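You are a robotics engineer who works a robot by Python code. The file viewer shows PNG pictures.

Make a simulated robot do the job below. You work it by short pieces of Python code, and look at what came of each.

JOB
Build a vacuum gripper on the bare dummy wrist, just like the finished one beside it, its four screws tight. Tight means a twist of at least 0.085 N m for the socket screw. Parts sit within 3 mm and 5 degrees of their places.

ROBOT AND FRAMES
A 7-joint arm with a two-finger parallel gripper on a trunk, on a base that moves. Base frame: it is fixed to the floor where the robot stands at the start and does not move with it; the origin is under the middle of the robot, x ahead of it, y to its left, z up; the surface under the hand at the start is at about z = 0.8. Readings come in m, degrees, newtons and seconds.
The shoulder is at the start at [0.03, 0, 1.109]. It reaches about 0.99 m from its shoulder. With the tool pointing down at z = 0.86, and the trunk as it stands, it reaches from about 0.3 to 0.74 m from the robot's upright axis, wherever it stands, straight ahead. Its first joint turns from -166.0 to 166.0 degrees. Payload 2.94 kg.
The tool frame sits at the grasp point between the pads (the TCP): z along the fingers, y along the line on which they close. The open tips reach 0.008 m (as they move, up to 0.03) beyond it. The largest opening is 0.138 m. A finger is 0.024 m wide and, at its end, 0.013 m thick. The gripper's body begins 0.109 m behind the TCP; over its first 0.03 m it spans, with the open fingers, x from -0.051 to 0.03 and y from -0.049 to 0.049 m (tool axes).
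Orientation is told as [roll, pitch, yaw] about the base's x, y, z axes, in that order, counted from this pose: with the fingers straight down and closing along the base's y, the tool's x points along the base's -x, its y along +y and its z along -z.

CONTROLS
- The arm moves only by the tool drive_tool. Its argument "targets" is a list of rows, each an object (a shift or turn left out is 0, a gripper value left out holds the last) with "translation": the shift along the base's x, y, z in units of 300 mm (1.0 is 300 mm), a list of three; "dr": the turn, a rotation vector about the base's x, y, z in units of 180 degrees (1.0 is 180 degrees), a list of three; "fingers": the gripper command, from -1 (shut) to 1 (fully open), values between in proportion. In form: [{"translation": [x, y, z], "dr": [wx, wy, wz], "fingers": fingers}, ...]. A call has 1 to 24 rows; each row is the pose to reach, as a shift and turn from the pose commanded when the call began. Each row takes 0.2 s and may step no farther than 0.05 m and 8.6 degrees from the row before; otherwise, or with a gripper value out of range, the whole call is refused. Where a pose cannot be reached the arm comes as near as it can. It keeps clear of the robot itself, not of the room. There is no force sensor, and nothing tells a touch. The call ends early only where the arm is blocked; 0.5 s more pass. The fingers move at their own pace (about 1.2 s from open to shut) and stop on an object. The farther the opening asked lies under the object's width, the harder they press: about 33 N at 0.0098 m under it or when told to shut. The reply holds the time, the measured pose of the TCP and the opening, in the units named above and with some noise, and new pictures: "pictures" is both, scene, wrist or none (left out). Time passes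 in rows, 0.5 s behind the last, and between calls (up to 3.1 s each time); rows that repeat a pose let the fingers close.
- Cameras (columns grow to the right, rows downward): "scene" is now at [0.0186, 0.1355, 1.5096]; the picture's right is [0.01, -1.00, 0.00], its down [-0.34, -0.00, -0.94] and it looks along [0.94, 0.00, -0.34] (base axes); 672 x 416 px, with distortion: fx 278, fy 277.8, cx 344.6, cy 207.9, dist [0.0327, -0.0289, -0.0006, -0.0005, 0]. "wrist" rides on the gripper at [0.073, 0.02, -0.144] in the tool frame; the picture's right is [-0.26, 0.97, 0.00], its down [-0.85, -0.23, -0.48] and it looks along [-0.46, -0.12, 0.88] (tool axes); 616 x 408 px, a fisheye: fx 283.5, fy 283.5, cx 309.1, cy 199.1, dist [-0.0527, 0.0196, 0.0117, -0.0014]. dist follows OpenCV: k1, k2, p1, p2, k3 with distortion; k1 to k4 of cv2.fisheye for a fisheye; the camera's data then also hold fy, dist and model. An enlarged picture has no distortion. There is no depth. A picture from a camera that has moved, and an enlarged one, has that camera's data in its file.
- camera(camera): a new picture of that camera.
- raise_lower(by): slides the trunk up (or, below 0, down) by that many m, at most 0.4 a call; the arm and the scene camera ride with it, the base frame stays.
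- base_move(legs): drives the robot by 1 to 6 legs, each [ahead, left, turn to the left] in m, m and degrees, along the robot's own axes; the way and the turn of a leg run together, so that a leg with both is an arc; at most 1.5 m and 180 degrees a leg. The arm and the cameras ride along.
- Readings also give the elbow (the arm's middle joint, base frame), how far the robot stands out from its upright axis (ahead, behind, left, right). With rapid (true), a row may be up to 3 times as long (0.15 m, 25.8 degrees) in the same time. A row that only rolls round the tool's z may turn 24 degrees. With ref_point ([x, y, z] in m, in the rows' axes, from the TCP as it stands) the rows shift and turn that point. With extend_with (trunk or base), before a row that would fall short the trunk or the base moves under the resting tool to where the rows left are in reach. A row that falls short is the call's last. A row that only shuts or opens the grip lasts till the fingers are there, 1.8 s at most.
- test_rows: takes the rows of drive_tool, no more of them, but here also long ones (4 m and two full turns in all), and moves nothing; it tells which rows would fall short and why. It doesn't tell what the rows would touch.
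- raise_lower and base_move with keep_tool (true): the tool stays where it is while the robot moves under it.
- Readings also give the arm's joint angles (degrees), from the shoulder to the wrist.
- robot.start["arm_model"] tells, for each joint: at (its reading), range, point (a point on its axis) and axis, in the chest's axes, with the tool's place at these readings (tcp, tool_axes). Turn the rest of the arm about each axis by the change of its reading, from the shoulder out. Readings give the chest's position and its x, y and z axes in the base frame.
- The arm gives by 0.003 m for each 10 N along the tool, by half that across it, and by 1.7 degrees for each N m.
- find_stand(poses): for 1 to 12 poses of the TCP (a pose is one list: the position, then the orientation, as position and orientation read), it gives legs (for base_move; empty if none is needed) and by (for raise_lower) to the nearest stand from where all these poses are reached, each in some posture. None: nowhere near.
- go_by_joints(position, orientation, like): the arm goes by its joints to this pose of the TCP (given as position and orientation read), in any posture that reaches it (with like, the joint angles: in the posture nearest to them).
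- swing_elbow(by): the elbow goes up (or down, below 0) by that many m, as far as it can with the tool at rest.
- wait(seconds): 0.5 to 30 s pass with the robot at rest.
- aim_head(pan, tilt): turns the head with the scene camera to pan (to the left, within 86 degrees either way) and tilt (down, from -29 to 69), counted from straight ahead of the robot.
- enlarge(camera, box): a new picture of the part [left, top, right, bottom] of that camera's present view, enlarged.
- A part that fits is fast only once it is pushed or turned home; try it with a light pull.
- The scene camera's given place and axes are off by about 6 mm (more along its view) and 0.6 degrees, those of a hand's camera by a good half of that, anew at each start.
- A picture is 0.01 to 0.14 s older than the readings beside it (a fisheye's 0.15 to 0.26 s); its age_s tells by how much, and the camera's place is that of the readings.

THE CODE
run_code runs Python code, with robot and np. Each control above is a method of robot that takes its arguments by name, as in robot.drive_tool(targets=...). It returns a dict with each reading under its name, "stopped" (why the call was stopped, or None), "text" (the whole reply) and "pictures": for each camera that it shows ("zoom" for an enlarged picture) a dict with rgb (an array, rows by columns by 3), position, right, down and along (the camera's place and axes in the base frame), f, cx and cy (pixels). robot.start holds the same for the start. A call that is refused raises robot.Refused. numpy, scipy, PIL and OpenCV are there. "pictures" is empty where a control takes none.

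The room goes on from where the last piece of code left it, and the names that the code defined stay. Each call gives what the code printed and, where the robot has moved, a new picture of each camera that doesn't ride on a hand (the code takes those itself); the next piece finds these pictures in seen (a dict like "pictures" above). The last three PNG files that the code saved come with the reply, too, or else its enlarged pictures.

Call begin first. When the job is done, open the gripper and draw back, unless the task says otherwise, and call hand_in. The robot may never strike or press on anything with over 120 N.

Request:
begin()

```text
The code runs in /workdir/runs/start0.
clock: 0.0
position: [0.2679, 0.2927, 1.136]
orientation: [0.0, 0.0, 0.1]
opening: 0.1379
joint angles: [-33.5, -0.5, 17.2, 106.1, 0.2, 74.4, 50.6]
elbow: [0.0501, 0.0265, 1.4677]
trunk travel left (down, up): [-0.329, 0.125]
robot x, y, heading: [0.0035, 0.0009, 0.1]
stands out: [0.32, 0.283, 0.385, 0.283]
chest position: [-0.0007, -0.0008, 1.1087]
chest axes: [[1.0, 0.0, 0.0], [0.0, 1.0, 0.0], [0.0, 0.0, 1.0]]
head pan, tilt: [0.3, 20.1]
at 0 s; pictures: scene
```

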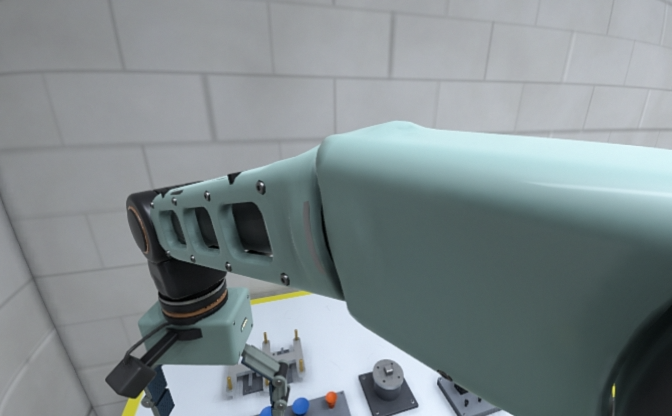

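```python
from PIL import Image
import cv2
print(robot.start.keys())
print(robot.start["arm_model"])
r=robot.aim_head(pan=0,tilt=55)
print(r['text'])
w=robot.camera(camera='wrist')
print(w['text'])
print({k:v for k,v in w['pictures']['wrist'].items() if k!='rgb'})
Image.fromarray(w['pictures']['wrist']['rgb']).save('w.png')
```

```text
dict_keys(['stopped', 'text', 'clock', 'position', 'orientation', 'opening', 'joint angles', 'elbow', 'trunk travel left (down, up)', 'robot x, y, heading', 'stands out', 'chest position', 'chest axes', 'head pan, tilt', 'pictures', 'arm_model'])
{'at': [-33.48, -0.54, 17.17, 106.08, 0.15, 74.44, 50.61], 'range': [[-164.0, 164.0], [-84.0, 118.0], [-147.0, 147.0], [2.0, 147.0], [-164.0, 164.0], [-115.0, 115.0], [-172.0, 172.0]], 'point': [[0.03, 0.0, -0.14], [0.03, 0.0, 0.0], [0.0292, -0.0006, 0.108], [0.0489, 0.0246, 0.3603], [0.1231, 0.1151, 0.3632], [0.2686, 0.2923, 0.2993], [0.2686, 0.2923, 0.2293]], 'axis': [[0.0, 0.0, -1.0], [-0.5516, 0.8341, 0.0], [-0.0079, -0.0052, 1.0], [-0.7733, 0.6341, -0.0028], [0.6114, 0.7444, -0.2683], [-0.7728, 0.6346, -0.0002], [0.0001, -0.0002, -1.0]], 'slides': [False, False, False, False, False, False, False], 'tcp': [0.2686, 0.2922, 0.0273], 'tool_axes': [[-1.0, 0.0, -0.0001], [0.0, 1.0, -0.0002], [0.0001, -0.0002, -1.0]]}
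clock: 1.0
position: [0.2679, 0.2927, 1.136]
orientation: [0.0, 0.0, 0.1]
opening: 0.1379
joint angles: [-33.5, -0.5, 17.2, 106.1, 0.2, 74.4, 50.6]
elbow: [0.0501, 0.0265, 1.4677]
trunk travel left (down, up): [-0.329, 0.125]
robot x, y, heading: [0.0035, 0.0009, 0.1]
stands out: [0.32, 0.283, 0.385, 0.283]
chest position: [-0.0007, -0.0008, 1.1087]
chest axes: [[1.0, 0.0, 0.0], [0.0, 1.0, 0.0], [0.0, 0.0, 1.0]]
head pan, tilt: [0.3, 20.1]
cut short: leg 1
taken
{'position': array([0.1955, 0.3111, 1.2803]), 'right': array([ 0.2623,  0.965 , -0.0013]), 'down': array([ 0.849 , -0.2301,  0.4757]), 'along': array([ 0.4588, -0.1258, -0.8796]), 'f': 283.5, 'cx': 309.1, 'cy': 199.1, 'fy': 283.5, 'dist': array([-0.0527,  0.0196,  0.0117, -0.0014]), 'model': 'fisheye', 'age_s': 0.221}
at 1 s; pictures: scene, w.png
```

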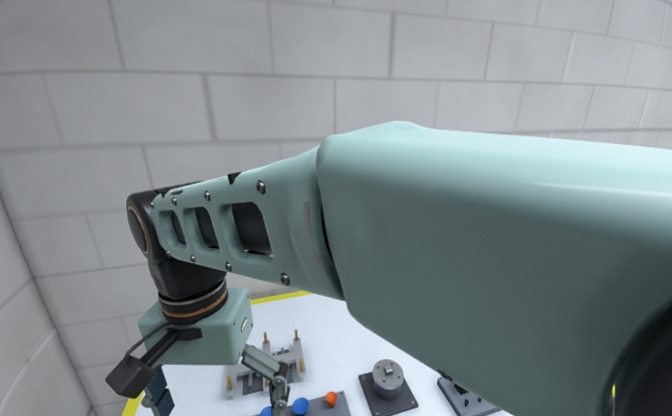

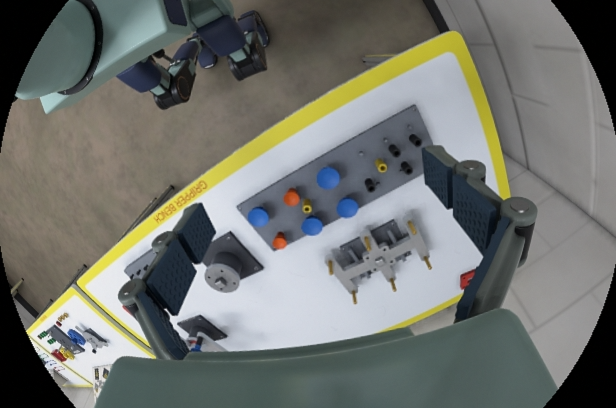

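```python
print(r['stopped'])
def save(rgb,name,scale=1):
    im=Image.fromarray(rgb)
    if scale!=1: im=im.resize((int(im.width*scale),int(im.height*scale)),Image.LANCZOS)
    im.save(name)
def zoom(cam,box,name):
    z=robot.enlarge(camera=cam,box=box)
    p=z['pictures']['zoom']
    save(p['rgb'],name)
    return p
z1=zoom('wrist',[220,90,450,260],'z1.png')
z2=zoom('wrist',[300,190,460,320],'z2.png')
z3=zoom('wrist',[110,200,290,370],'z3.png')
print({k:v for k,v in z1.items() if k!='rgb'},z1['rgb'].shape)
```

```text
None
{'position': array([0.1955, 0.3111, 1.2803]), 'right': array([ 0.2623,  0.965 , -0.0013]), 'down': array([ 0.849 , -0.2301,  0.4757]), 'along': array([ 0.4588, -0.1258, -0.8796]), 'f': 658.0, 'cx': 228.7, 'cy': 377.8, 'age_s': 0.221} (616, 616, 3)
at 1 s; pictures: z1.png, z2.png, z3.png
```

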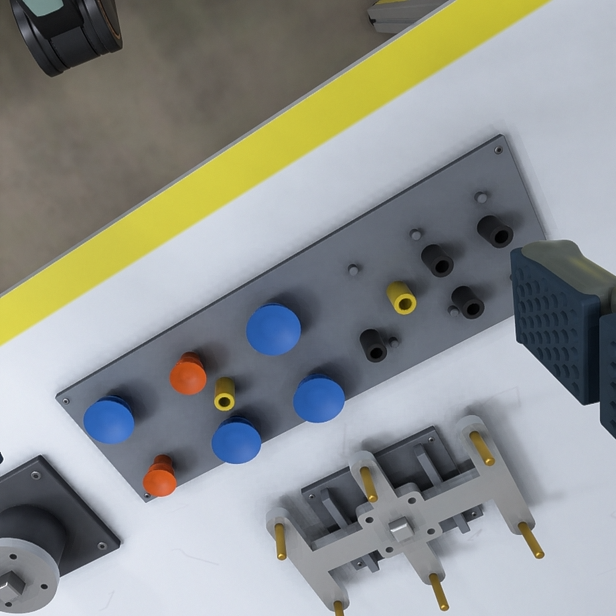

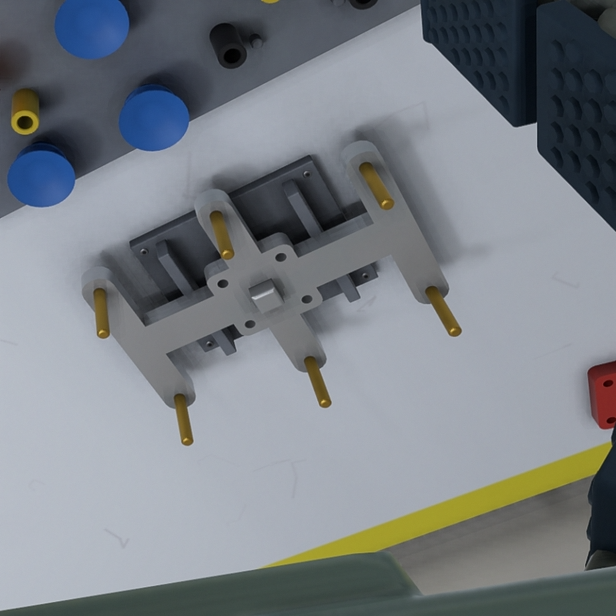

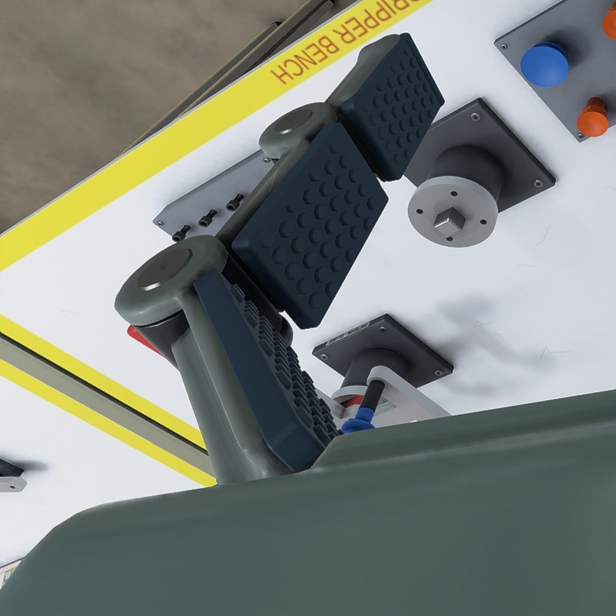

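```python
from scipy.spatial.transform import Rotation as Rot
R0=np.diag([-1.,1,-1])
def Rof(o): return Rot.from_euler('xyz',o,degrees=True).as_matrix()@R0
def oof(R): return Rot.from_matrix(R@R0).as_euler('xyz',degrees=True)
class S: pass
st=S(); st.p=np.array(r['position'],float); st.R=Rof(r['orientation']); st.f=1.0; st.last=r
def brief(r):
    print('t',r['clock'],'pos',r['position'],'ori',r['orientation'],'open',r['opening'],'J',r['joint angles'],'stopped',r['stopped'])
    t=r['text'].split('\n')
    ex=[l for l in t if not any(l.startswith(k) for k in ['clock','position','orientation','opening','joint angles','elbow','trunk travel','robot x','stands out','chest','head pan'])]
    if ex: print('  ',ex)
def frac(o): return float(np.clip(o/0.138*2-1,-1,1))
def rows_to(p0,R0_,p1,R1,step,rstep):
    d=np.linalg.norm(p1-p0); rv=Rot.from_matrix(R1@R0_.T).as_rotvec()
    n=max(1,int(np.ceil(d/step-1e-9)),int(np.ceil(np.degrees(np.linalg.norm(rv))/rstep-1e-9)))
    return [(p0+(p1-p0)*i/n,Rot.from_rotvec(rv*i/n).as_matrix()@R0_) for i in range(1,n+1)]
def run_poses(poses,f=None,quiet=False,**kw):
    # poses: list of (p,R) or (p,R,f)
    r=None
    for k in range(0,len(poses),24):
        ch=poses[k:k+24]; rows=[]
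        for q in ch:
            if len(q)>2: st.f=q[2]
            elif f is not None: st.f=f
            rows.append({'translation':((q[0]-st.p)/0.3).tolist(),'dr':(Rot.from_matrix(q[1]@st.R.T).as_rotvec()/np.pi).tolist(),'fingers':float(st.f)})
        r=robot.drive_tool(targets=rows,**kw); st.last=r
        st.p=np.array(ch[-1][0],float); st.R=ch[-1][1]
        bad=r['stopped'] or 'short' in r['text']
        if bad:
            print('!!! STOP/SHORT'); brief(r)
            st.p=np.array(r['position'],float); st.R=Rof(r['orientation'])
            raise RuntimeError('stopped')
    if not quiet: brief(r)
    return r
def move(p=None,o=None,R=None,f=None,step=0.04,rstep=8,hold=0,quiet=False,**kw):
    p=st.p.copy() if p is None else np.array(p,float)
    R=(st.R if o is None else Rof(o)) if R is None else R
    poses=rows_to(st.p,st.R,p,R,step,rstep)+[(p,R)]*hold
    return run_poses(poses,f,quiet,**kw)
def wpic(name=None,scale=1):
    w=robot.camera(camera='wrist')['pictures']['wrist']
    if name: save(w['rgb'],name,scale)
    return w
def ray(c,u,v):
    fy=c.get('fy',c['f'])
    if c.get('model')=='fisheye':
        K=np.array([[c['f'],0,c['cx']],[0,fy,c['cy']],[0,0,1]])
        x,y=cv2.fisheye.undistortPoints(np.array([[[u,v]]],float),K,np.array(c['dist'],float))[0,0]
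    elif 'dist' in c:
        K=np.array([[c['f'],0,c['cx']],[0,fy,c['cy']],[0,0,1]])
        x,y=cv2.undistortPoints(np.array([[[u,v]]],float),K,np.array(c['dist'],float))[0,0]
    else: x,y=(u-c['cx'])/c['f'],(v-c['cy'])/fy
    d=x*np.array(c['right'])+y*np.array(c['down'])+np.array(c['along'])
    return np.array(c['position']),d/np.linalg.norm(d)
def onz(c,u,v,z):
    o,d=ray(c,u,v); return o+d*(z-o[2])/d[2]
def proj(c,P):
    P=np.atleast_2d(P)-np.array(c['position'])
    X=np.stack([P@c['right'],P@c['down'],P@c['along']],1)
    fy=c.get('fy',c['f'])
    K=np.array([[c['f'],0,c['cx']],[0,fy,c['cy']],[0,0,1]])
    if c.get('model')=='fisheye':
        return cv2.fisheye.projectPoints(X[None],np.zeros(3),np.zeros(3),K,np.array(c['dist'],float))[0][0]
    if 'dist' in c:
        return cv2.projectPoints(X,np.zeros(3),np.zeros(3),K,np.array(c['dist'],float))[0][:,0]
    return np.stack([c['f']*X[:,0]/X[:,2]+c['cx'],fy*X[:,1]/X[:,2]+c['cy']],1)
def tri(obs):
    A=np.zeros((3,3));b=np.zeros(3);rs=[]
    for c,u,v in obs:
        o,d=ray(c,u,v);M=np.eye(3)-np.outer(d,d);A+=M;b+=M@o;rs.append((o,M))
    P=np.linalg.solve(A,b)
    return P,[round(float(np.linalg.norm(M@(P-o)))*1000,2) for o,M in rs]
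np.set_printoptions(precision=4,suppress=True,linewidth=160)
W0=w['pictures']['wrist']
for n,(u,v,z) in dict(bare=(224,277,0.86),frame=(378,260,0.84),t1=(238,205,.8),t2=(412,105,.8),t3=(273,250,.8),fin=(200,327,.8),scr=(140,268,.8),red=(468,278,.8),corner=(455,32,.8),c2=(78,283,.8)).items():
    print(n,onz(W0,u,v,z))
move([0.33,0.0,1.136])
w=wpic('w.png',1.5)
```

```text
bare [0.5502 0.0252 0.86  ]
frame [0.6028 0.3494 0.84  ]
t1 [0.4218 0.1018 0.8   ]
t2 [0.3106 0.4684 0.8   ]
t3 [0.5471 0.1334 0.8   ]
fin [ 0.7948 -0.2051  0.8   ]
scr [ 0.5317 -0.26    0.8   ]
red [0.8005 0.6016 0.8   ]
corner [0.1867 0.5829 0.8   ]
c2 [ 0.5581 -0.6375  0.8   ]
t 3.7 pos [0.3302, -0.0021, 1.1351] ori [0.1, 0.0, 0.1] open 0.1379 J [-26.9, -14.1, -22.5, 118.2, -5.5, 75.0, 6.4] stopped None
   ["joints allow a turn about the tool's z of: [160.0, -240.0]"]
at 4 s; pictures: scene, w.png
```

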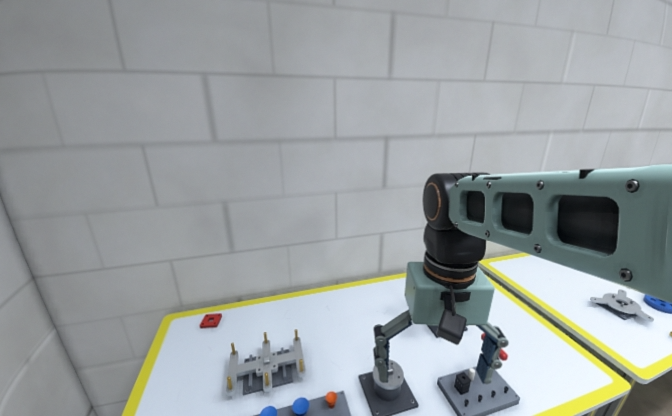

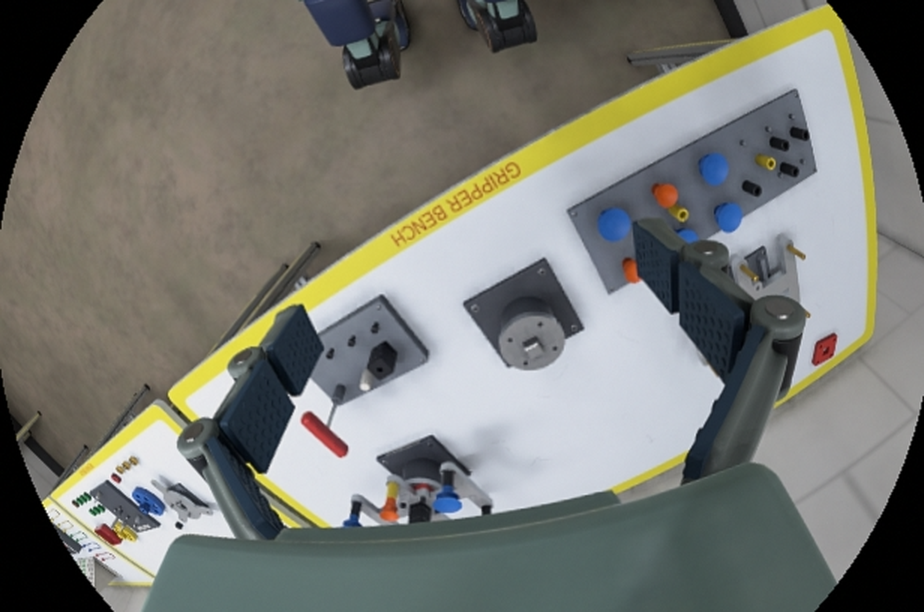

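```python
r=robot.aim_head(pan=0,tilt=48); print(r['text'])
move([0.55,-0.12,1.14])
w=wpic('w.png',1.5)
```

```text
clock: 5.0
position: [0.3302, -0.0016, 1.135]
orientation: [0.0, 0.0, 0.1]
opening: 0.1379
joint angles: [-26.9, -14.1, -22.4, 118.2, -5.5, 74.9, 6.6]
elbow: [-0.0164, -0.038, 1.4649]
trunk travel left (down, up): [-0.329, 0.125]
robot x, y, heading: [0.0035, 0.0009, 0.1]
stands out: [0.381, 0.283, 0.283, 0.283]
chest position: [-0.0007, -0.0008, 1.1086]
chest axes: [[1.0, 0.0, 0.0], [0.0, 1.0, 0.0], [0.0, 0.0, 1.0]]
head pan, tilt: [-0.1, 47.9]
t 6.9 pos [0.5503, -0.1196, 1.1399] ori [0.2, 0.3, 0.0] open 0.1379 J [-8.7, 28.2, -34.1, 71.7, 15.4, 84.8, -23.6] stopped None
   ["joints allow a turn about the tool's z of: [220.0, -160.0]"]
at 7 s; pictures: scene, w.png
```

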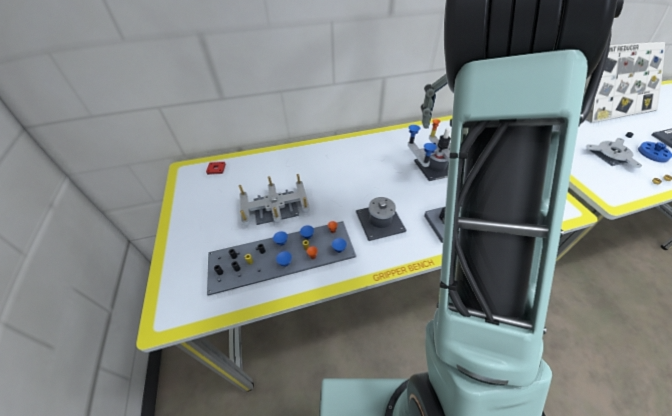

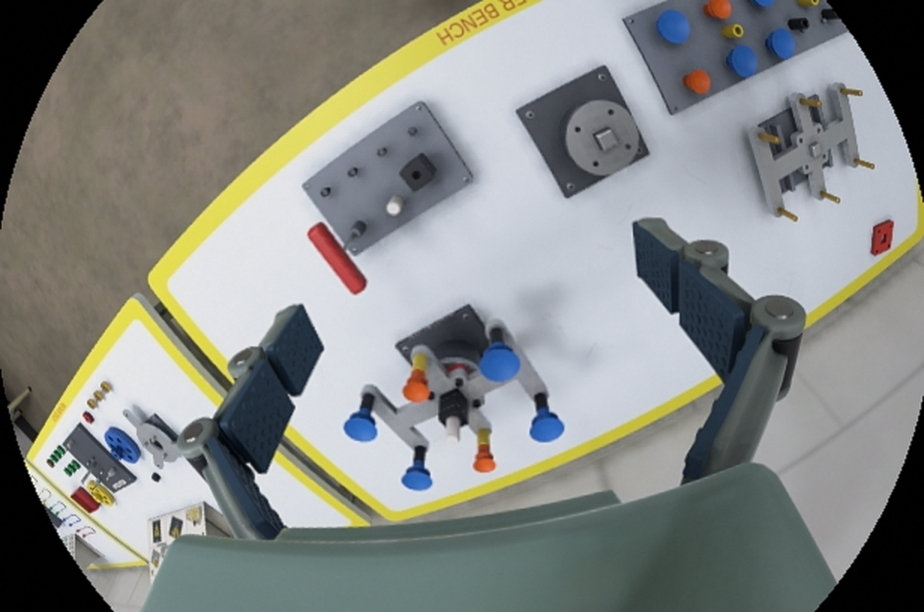

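```python
W1=w
zA=zoom('wrist',[220,190,390,340],'z1.png')
zB=zoom('wrist',[190,55,330,205],'z2.png')
zC=zoom('wrist',[335,35,445,140],'z3.png')
```

```text
at 7 s; pictures: z1.png, z2.png, z3.png
```

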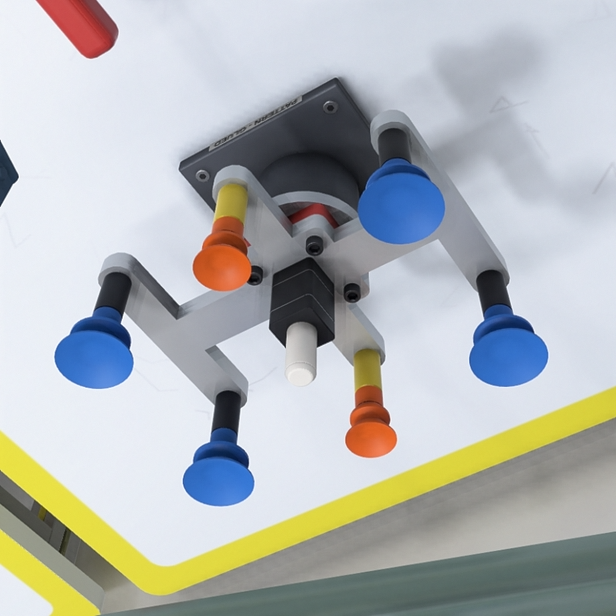

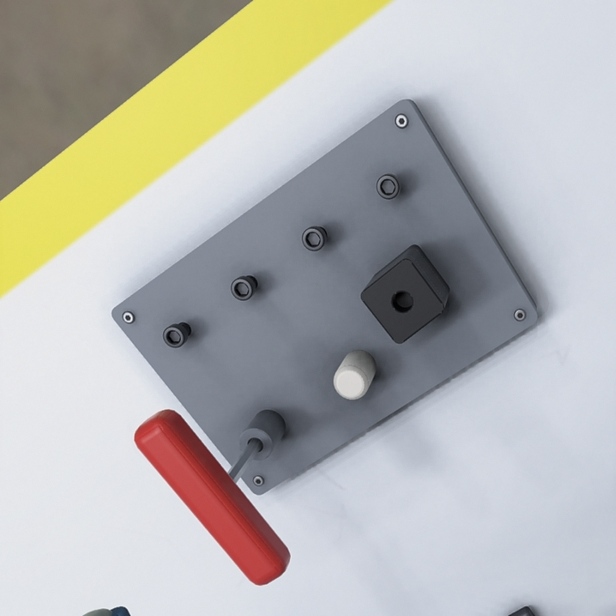

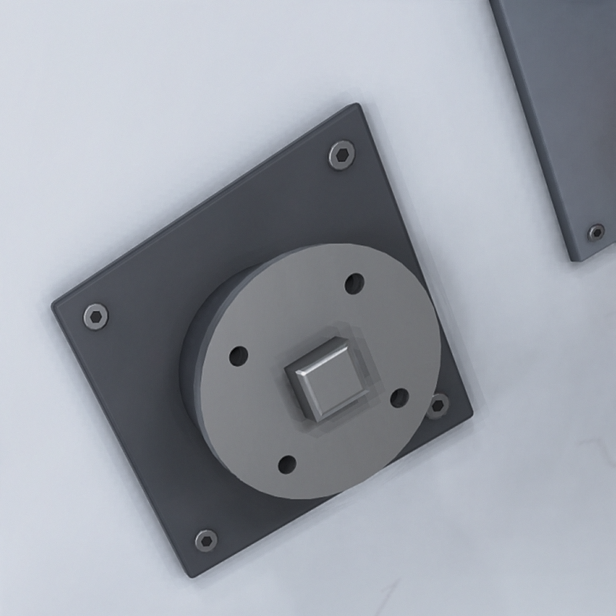

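```python
import time
for n,(u,v,z) in dict(patbase=(300,160,0.8),pattop=(300,375,0.96)).items(): print(n,onz(zA,u,v,z))
move([0.55,-0.15,1.08],o=[0,-30,0])
w=wpic('w.png',1.5); W2=w
```

```text
patbase [ 0.7917 -0.2024  0.8   ]
pattop [ 0.8144 -0.205   0.96  ]
t 8.2 pos [0.5508, -0.1506, 1.0813] ori [0.3, -30.1, -0.3] open 0.1379 J [-6.3, 10.5, -30.9, 110.3, 29.4, 35.8, -42.9] stopped None
   ["joints allow a turn about the tool's z of: [240.0, -130.0]"]
at 8 s; pictures: scene, w.png
```

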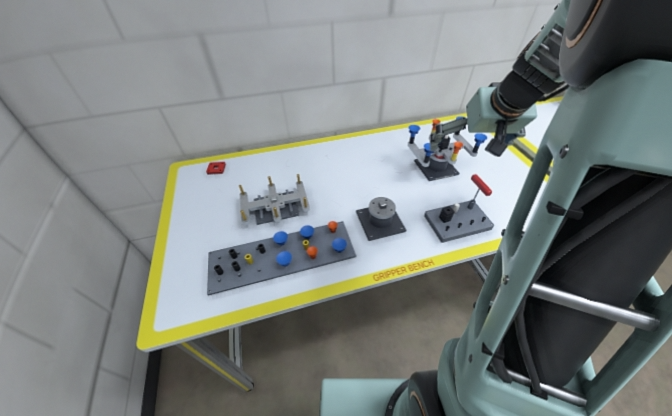

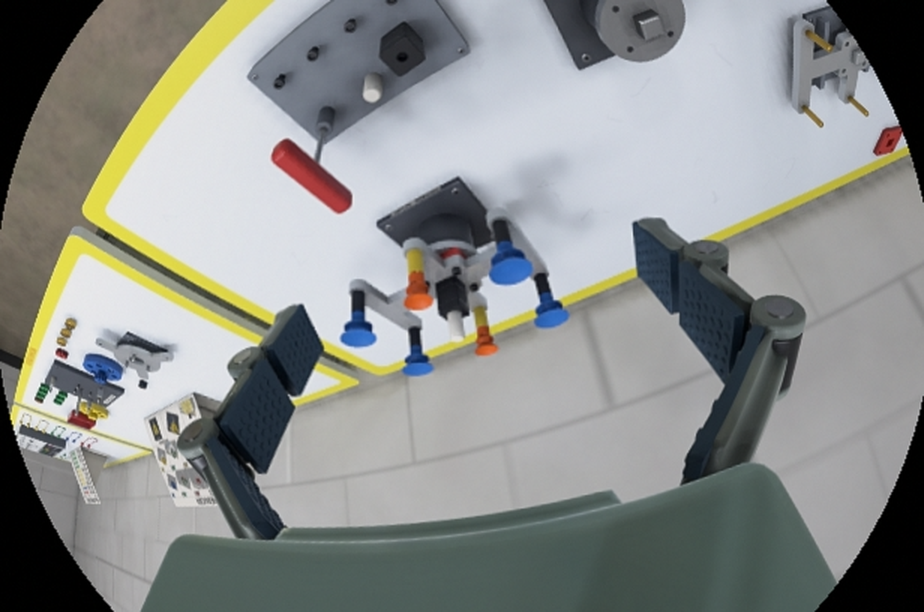

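```python
zD=zoom('wrist',[220,105,390,265],'z1.png')
zE=zoom('wrist',[265,140,345,220],'z2.png')
zF=zoom('wrist',[165,0,315,150],'z3.png')
```

```text
at 8 s; pictures: z1.png, z2.png, z3.png
```

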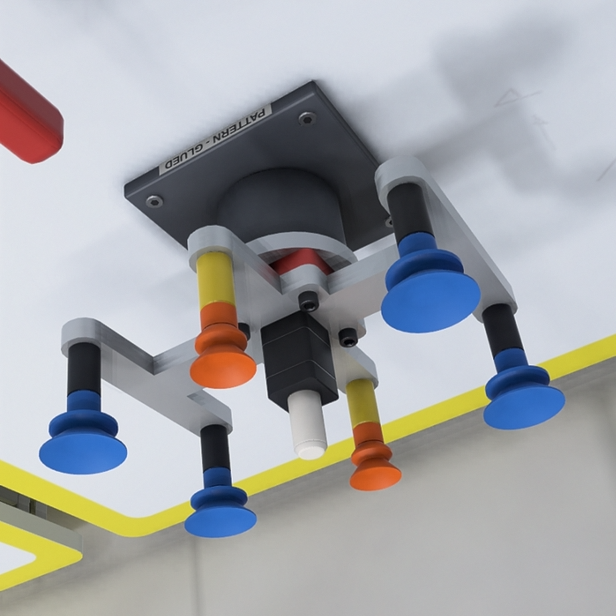

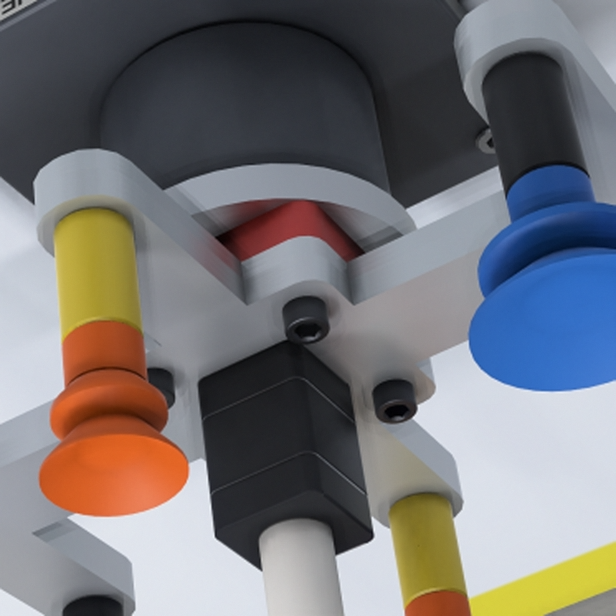

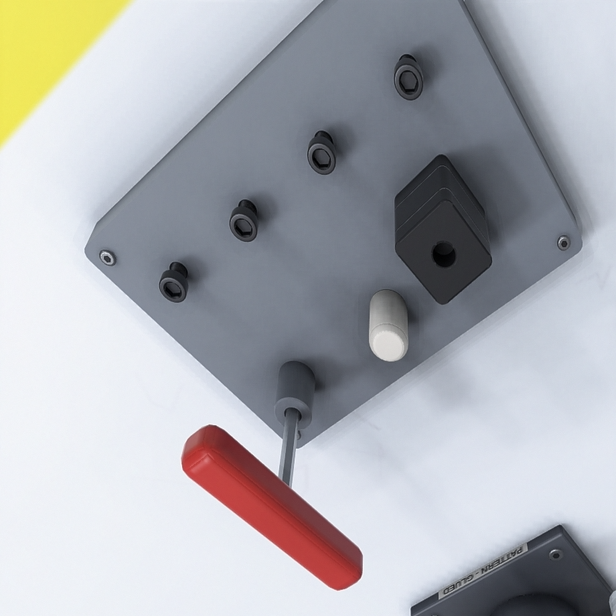

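```python
def look(P,half=50,name=None,cam=None):
    c=cam or wpic()
    u,v=proj(c,P)[0]
    u=np.clip(u,half,616-half); v=np.clip(v,half,408-half)
    z=robot.enlarge(camera='wrist',box=[int(round(u-half)),int(round(v-half)),int(round(u+half)),int(round(v+half))])['pictures']['zoom']
    z['tcp']=st.p.copy(); z['Rt']=st.R.copy()
    if name: save(z['rgb'],name)
    return z
def mosaic(ims,name,cols=3,size=None):
    ims=[i['rgb'] if isinstance(i,dict) else i for i in ims]
    if size: ims=[cv2.resize(i,(size,size),interpolation=cv2.INTER_AREA) for i in ims]
    h=max(i.shape[0] for i in ims); w_=max(i.shape[1] for i in ims)
    rows=(len(ims)+cols-1)//cols
    M=np.zeros((rows*h,cols*w_,3),np.uint8)
    for k,i in enumerate(ims): M[k//cols*h:k//cols*h+i.shape[0],k%cols*w_:k%cols*w_+i.shape[1]]=i
    save(M,name)
move([0.53,0.0,1.05],o=[0,0,0])
cal=[]
B=np.array([0.55,0.025,0.85])
for yaw,dz,off in [(0,1.0,(0,0)),(45,0.98,(0,0)),(90,0.98,(0,0)),(135,0.98,(0,0)),(-45,0.98,(0,0)),(-90,0.98,(0,0)),(-135,0.98,(0,0))]:
    Rz=Rot.from_euler('z',yaw,degrees=True).as_matrix()
    p=B+Rz@np.array([-0.03,0,0]); p[2]=dz
    if yaw==-45: move([0.53,0.02,1.0],o=[0,0,45],quiet=True)
    move(p,o=[0,0,yaw],hold=2,rstep=8)
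    robot.wait(seconds=0.6)
    cal.append(look(B,70))
mosaic(cal[:6],'m.png',3,500)
```

```text
t 9.5 pos [0.5324, -0.0017, 1.0497] ori [-0.1, 0.0, 0.1] open 0.1379 J [-23.3, 24.6, -31.1, 91.6, 13.4, 67.5, -10.8] stopped None
   ["joints allow a turn about the tool's z of: [220.0, -170.0]"]
t 10.6 pos [0.5216, 0.0235, 0.9987] ori [0.0, -0.1, 0.1] open 0.1379 J [-25.4, 26.0, -29.3, 98.1, 14.4, 59.5, -8.8] stopped None
   ["joints allow a turn about the tool's z of: [220.0, -180.0]"]
t 12.8 pos [0.5295, 0.0039, 0.9802] ori [0.1, 0.1, 45.1] open 0.1379 J [-14.7, 27.3, -18.7, 97.3, 10.1, 57.2, -52.6] stopped None
   ["joints allow a turn about the tool's z of: [260.0, -170.0]"]
t 15.1 pos [0.5494, -0.0063, 0.9813] ori [-0.1, 0.0, 89.9] open 0.1379 J [-7.1, 29.2, -10.4, 92.8, 5.9, 58.6, -95.0] stopped None
   ["joints allow a turn about the tool's z of: [310.0, -120.0]"]
t 17.4 pos [0.571, 0.0023, 0.98] ori [0.3, 0.0, 134.9] open 0.1379 J [-0.2, 32.4, 0.3, 87.0, -0.4, 60.8, -134.3] stopped None
   ["joints allow a turn about the tool's z of: [350.0, -80.0]"]
t 23.7 pos [0.5286, 0.0456, 0.9812] ori [-0.2, 0.0, -45.5] open 0.1379 J [-33.5, 31.2, -37.9, 96.8, 21.4, 59.6, 33.9] stopped None
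   ["joints allow a turn about the tool's z of: [170.0, -270.0]"]
t 26.3 pos [0.5492, 0.0564, 0.9796] ori [0.0, 0.1, -89.9] open 0.1379 J [-38.8, 37.7, -47.3, 92.0, 30.1, 63.7, 73.8] stopped None
   ["joints allow a turn about the tool's z of: [120.0, -310.0]"]
t 28.7 pos [0.5721, 0.0455, 0.9787] ori [0.0, -0.1, -135.3] open 0.1379 J [-39.7, 44.4, -54.9, 86.7, 37.8, 69.1, 113.9] stopped None
   ["joints allow a turn about the tool's z of: [70.0, -350.0]"]
at 29 s; pictures: scene, m.png
```

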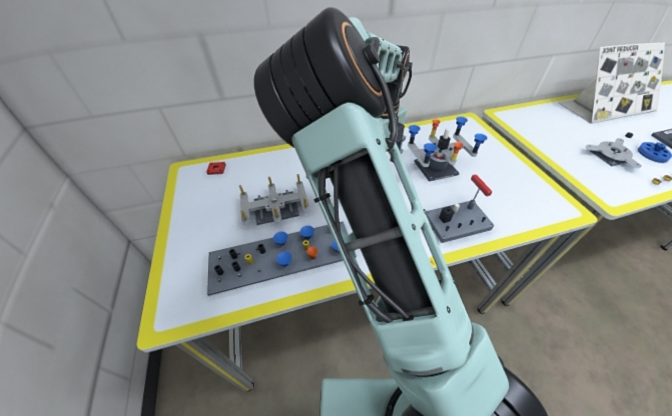

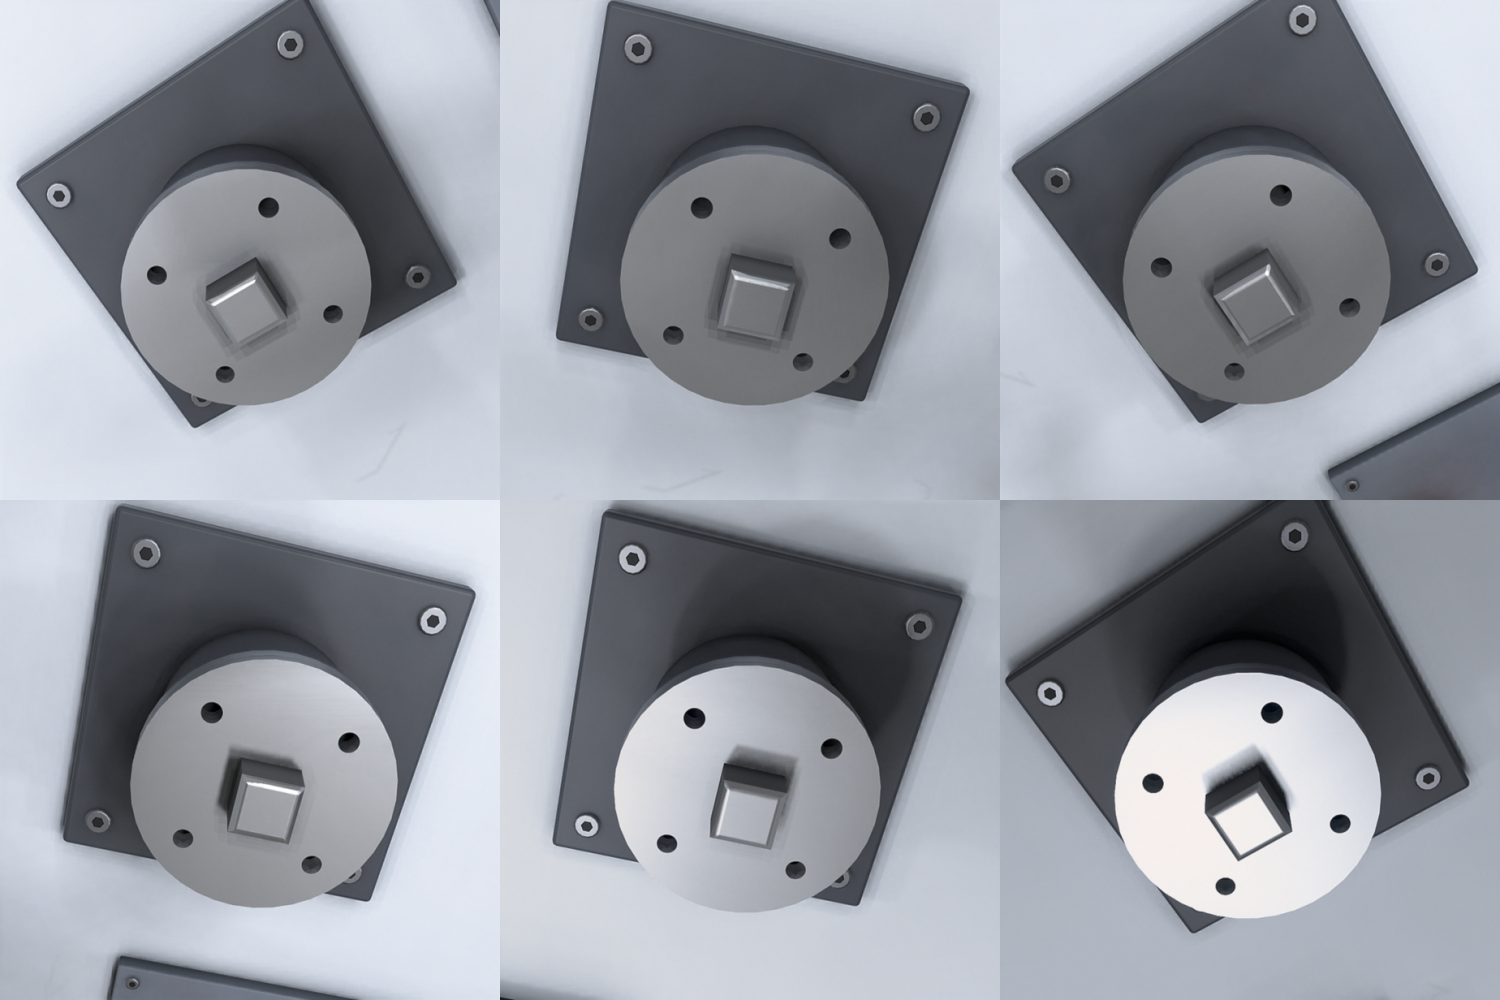

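```python
move([0.53,0.02,1.0],o=[0,0,-45],quiet=True)
for o,d in [([0,0,0],0.07),([0,25,0],0.11),([0,-25,0],0.11),([25,0,0],0.11),([-25,0,0],0.11),([0,0,0],0.22),([0,28,20],0.16)]:
    R=Rof(o); p=B+np.array([0,0,0.01])-R[:,2]*d
    move(p,R=R,hold=2); robot.wait(seconds=0.6)
    cal.append(look(B,70 if d>0.08 else 90))
mosaic(cal[7:13],'m.png',3,500)
```

```text
t 33.7 pos [0.5517, 0.0261, 0.93] ori [0.0, 0.2, -0.3] open 0.1379 J [-21.2, 35.6, -25.5, 94.9, 18.1, 53.7, -10.7] stopped None
   ["joints allow a turn about the tool's z of: [210.0, -220.0]"]
t 35.6 pos [0.5967, 0.0253, 0.961] ori [-0.3, 25.1, -0.5] open 0.1379 J [-9.7, 63.0, -22.1, 41.1, 17.7, 103.5, -4.6] stopped None
   ["joints allow a turn about the tool's z of: [190.0, -180.0]"]
t 38.2 pos [0.5054, 0.0239, 0.9605] ori [0.1, -25.0, 0.1] open 0.1379 J [-28.4, 13.5, -27.0, 127.8, 17.7, 15.9, -12.7] stopped None
   ["joints allow a turn about the tool's z of: [230.0, -240.0]"]
t 40.5 pos [0.5506, -0.0199, 0.9605] ori [24.9, 0.2, 0.1] open 0.1379 J [3.7, 35.7, -15.3, 90.8, 35.9, 67.1, -34.8] stopped None
   ["joints allow a turn about the tool's z of: [220.0, -210.0]"]
t 43.1 pos [0.5507, 0.072, 0.9598] ori [-25.1, -0.3, -0.1] open 0.1379 J [-42.5, 41.7, -34.1, 87.2, -2.7, 62.9, 16.0] stopped None
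   ["joints allow a turn about the tool's z of: [200.0, -210.0]"]
t 45.0 pos [0.5502, 0.0226, 1.0816] ori [0.0, 0.0, 0.2] open 0.1379 J [-22.8, 25.8, -28.4, 83.7, 12.4, 73.4, -6.9] stopped None
   ["joints allow a turn about the tool's z of: [210.0, -180.0]"]
!!! STOP/SHORT
t 47.1 pos [0.6126, 0.0472, 1.0081] ori [-0.4, 24.9, 17.7] open 0.1379 J [-8.7, 67.6, -9.7, 21.7, 2.7, 115.0, -14.0] stopped None
   ['out of reach, approached as far as the arm can: row 5 (row 5: joint 6 at its end (1 is at the shoulder); short by 0.012 m and 4.0 degrees)', "joints allow a turn about the tool's z of: [190.0, -160.0]"]
Traceback (most recent call last):
  File "code9", line 5, in <module>
    move(p,R=R,hold=2); robot.wait(seconds=0.6)
    ~~~~^^^^^^^^^^^^^^
  File "code3", line 40, in move
    return run_poses(poses,f,quiet,**kw)
  File "code3", line 33, in run_poses
    raise RuntimeError('stopped')
RuntimeError: stopped
at 47 s; pictures: scene, 071_zoom.png, 075_zoom.png, 079_zoom.png
```

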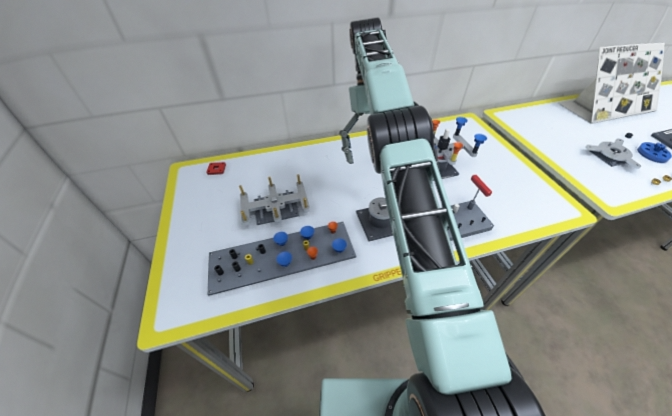

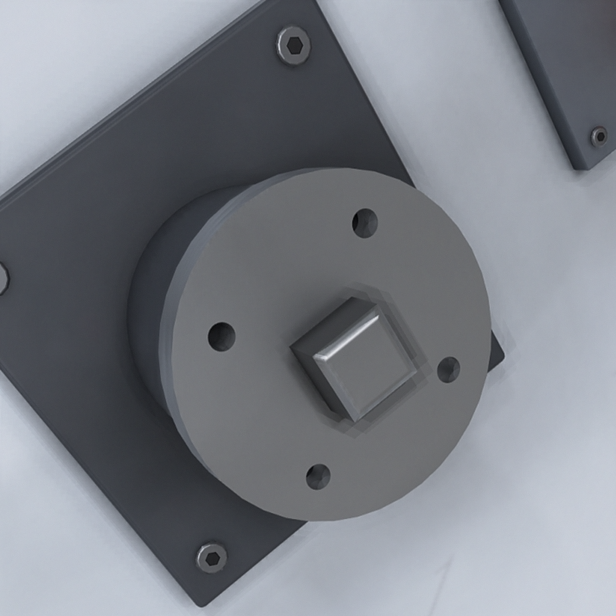

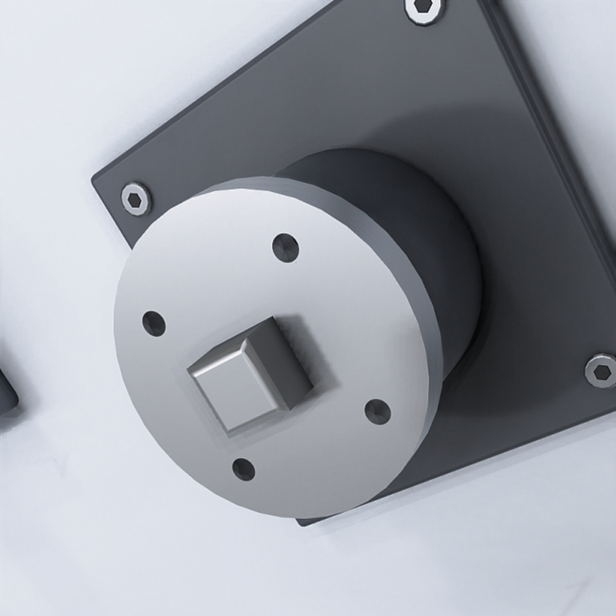

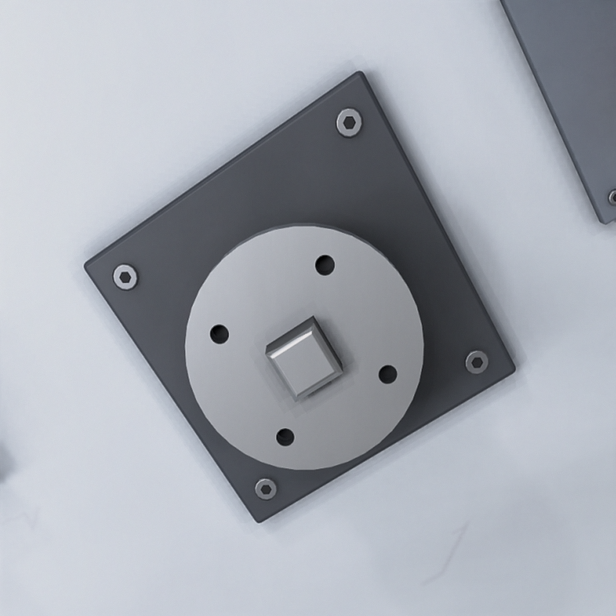

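```python
from scipy.optimize import least_squares
from scipy import ndimage as ndi
move([0.55,0.025,1.05],o=[0,0,0])
H=[tri([(cal[12],*a),(cal[10],*b),(cal[11],*c)]) for a,b,c in [((324,265),(364,223),(285,247)),((219,334),(221,336),(153,323)),((387,374),(448,370),(377,411)),((285,437),(317,476),(243,469))]]
for h in H: print(h)
b0=tri([(cal[12],348,122),(cal[10],293,45),(cal[11],424,5)]); print(b0)
pts=[h[0] for h in H]+[onz(cal[12],u,v,b0[0][2]) for u,v in [(348,122),(124,276),(476,362),(265,489)]]
def blob(c,uv,rad,dark=True,search=None):
    g=c['rgb'].astype(float).mean(2); g=cv2.GaussianBlur(g,(0,0),0.7)
    if not dark: g=255-g
    search=search or rad*2.0
    # matched filter
    k=int(rad*1.6)+1; yy,xx=np.mgrid[-k:k+1,-k:k+1]; rr=np.hypot(xx,yy)
    ker=-(rr<rad*0.85).astype(float); ker/=-ker.sum(); ring=((rr>rad*1.15)&(rr<rad*1.6)).astype(float); ker+=ring/ring.sum()
    resp=cv2.filter2D(g,-1,ker)
    Y,X=np.mgrid[:g.shape[0],:g.shape[1]]
    m=np.hypot(X-uv[0],Y-uv[1])<search
    if not m.any(): return None
    i=np.argmax(np.where(m,resp,-1e9)); v,u=np.unravel_index(i,g.shape)
    if min(u,v)<rad*1.7 or max(u,v)>g.shape[0]-rad*1.7: return None
    # radial edges
    c0=np.array([u,v],float)
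    for it in range(2):
        th=np.linspace(0,2*np.pi,48,endpoint=False); rs=np.arange(rad*0.6,rad*1.45,0.25)
        prof=ndi.map_coordinates(g,[c0[1]+np.outer(np.sin(th),rs),c0[0]+np.outer(np.cos(th),rs)],order=1)
        d=ndi.gaussian_filter1d(prof,2,axis=1,order=1); re=rs[np.argmax(d,1)]
        P=np.stack([c0[0]+re*np.cos(th),c0[1]+re*np.sin(th)],1).astype(np.float32)
        e=cv2.fitEllipse(P); c0=np.array(e[0])
    return c0,resp[v,u],e[1]
obs=[];vis=[]
for i,c in enumerate(cal):
    im=c['rgb'].copy()
    for j,P in enumerate(pts):
        uv=proj(c,P)[0]
        if min(uv)<10 or max(uv)>606: continue
        dist=(P-c['position'])@c['along']; rad=(0.0025 if j<4 else 0.0018)*c['f']/dist
        if j>=4:
            o=np.array(c['position']); t=(pts[0][2]-o[2])/(P[2]-o[2]); q=o+t*(P-o)
            if np.linalg.norm(q[:2]-np.mean(pts[:4],0)[:2])<0.04: continue
        b=blob(c,uv,rad,search=25)
        if b is None: continue
        obs.append((i,j,b[0])); cv2.circle(im,tuple(int(round(x)) for x in b[0]),int(rad*1.5),(255,0,0),1); cv2.circle(im,tuple(int(round(x)) for x in uv),2,(0,255,0),-1)
    vis.append(im)
mosaic(vis[:12],'m.png',4,400)
def corr(c,x):
    A=np.stack([c['right'],c['down'],c['along']],1)
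    U,_,Vt=np.linalg.svd(A); A=U@Vt
    A2=A@Rot.from_rotvec(x[3:6]).as_matrix()
    d=dict(c); d['position']=np.array(c['position'])+A@x[:3]; d['right'],d['down'],d['along']=A2.T
    return d
def res(x):
    cs=[corr(c,x) for c in cal]; Pp=x[6:].reshape(-1,3)
    return np.concatenate([proj(cs[i],Pp[j])[0]-uv for i,j,uv in obs])
sol=least_squares(res,np.concatenate([np.zeros(6),np.ravel(pts)]),loss='soft_l1',f_scale=1.0,x_scale=0.001)
print(sol.x[:3]*1000,np.degrees(sol.x[3:6])); print(sol.x[6:].reshape(-1,3))
rr=res(sol.x).reshape(-1,2); print('rms',np.sqrt((rr**2).mean()))
for i in range(len(cal)):
    m=[k for k,o in enumerate(obs) if o[0]==i]; print(i,len(m),rr[m].mean(0),rr[m].std(0))
```

```text
t 48.4 pos [0.5494, 0.0243, 1.0506] ori [-0.1, -0.3, -0.1] open 0.1379 J [-9.8, 24.9, -9.6, 87.3, 4.3, 67.9, -0.5] stopped None
   ["joints allow a turn about the tool's z of: [210.0, -220.0]"]
(array([0.5247, 0.0372, 0.8705]), [0.64, 1.04, 0.57])
(array([ 0.5363, -0.0013,  0.8704]), [0.82, 1.08, 0.59])
(array([0.5632, 0.0488, 0.8708]), [0.85, 1.37, 0.66])
(array([0.5749, 0.0102, 0.8704]), [0.96, 1.24, 0.61])
(array([0.4897, 0.0562, 0.8113]), [0.67, 0.57, 0.15])
[ 0.078  -3.3374  0.8588] [-0.2632 -0.5099  0.8476]
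[[ 0.5233  0.0369  0.8702]
 [ 0.5342 -0.0017  0.8702]
 [ 0.5618  0.0478  0.8702]
 [ 0.5727  0.0092  0.8701]
 [ 0.489   0.0562  0.812 ]
 [ 0.5151 -0.036   0.8123]
 [ 0.581   0.0823  0.8129]
 [ 0.6073 -0.0101  0.8124]]
rms 1.9860638377812276
0 7 [ 2.1169 -4.2762] [0.1993 0.2201]
1 7 [-2.0998 -0.0958] [0.3446 0.2679]
2 7 [3.4765 0.345 ] [0.599  0.2875]
3 7 [-0.3724 -0.6816] [0.5555 0.3271]
4 7 [-0.9602  1.4866] [0.239 0.519]
5 7 [1.9004 0.4389] [0.7608 0.7546]
6 7 [-2.7401 -0.2383] [0.5522 0.4954]
7 7 [-1.0993  2.0168] [0.6089 0.5036]
8 8 [-1.0586 -0.6893] [0.9182 0.7184]
9 6 [ 0.8232 -3.2952] [0.7297 0.9009]
10 6 [ 0.58   -2.4199] [0.6162 1.3706]
11 6 [2.4721 2.9076] [1.0424 1.1151]
12 8 [-0.3384  1.1323] [0.1441 0.3109]
at 48 s; pictures: scene, m.png
```

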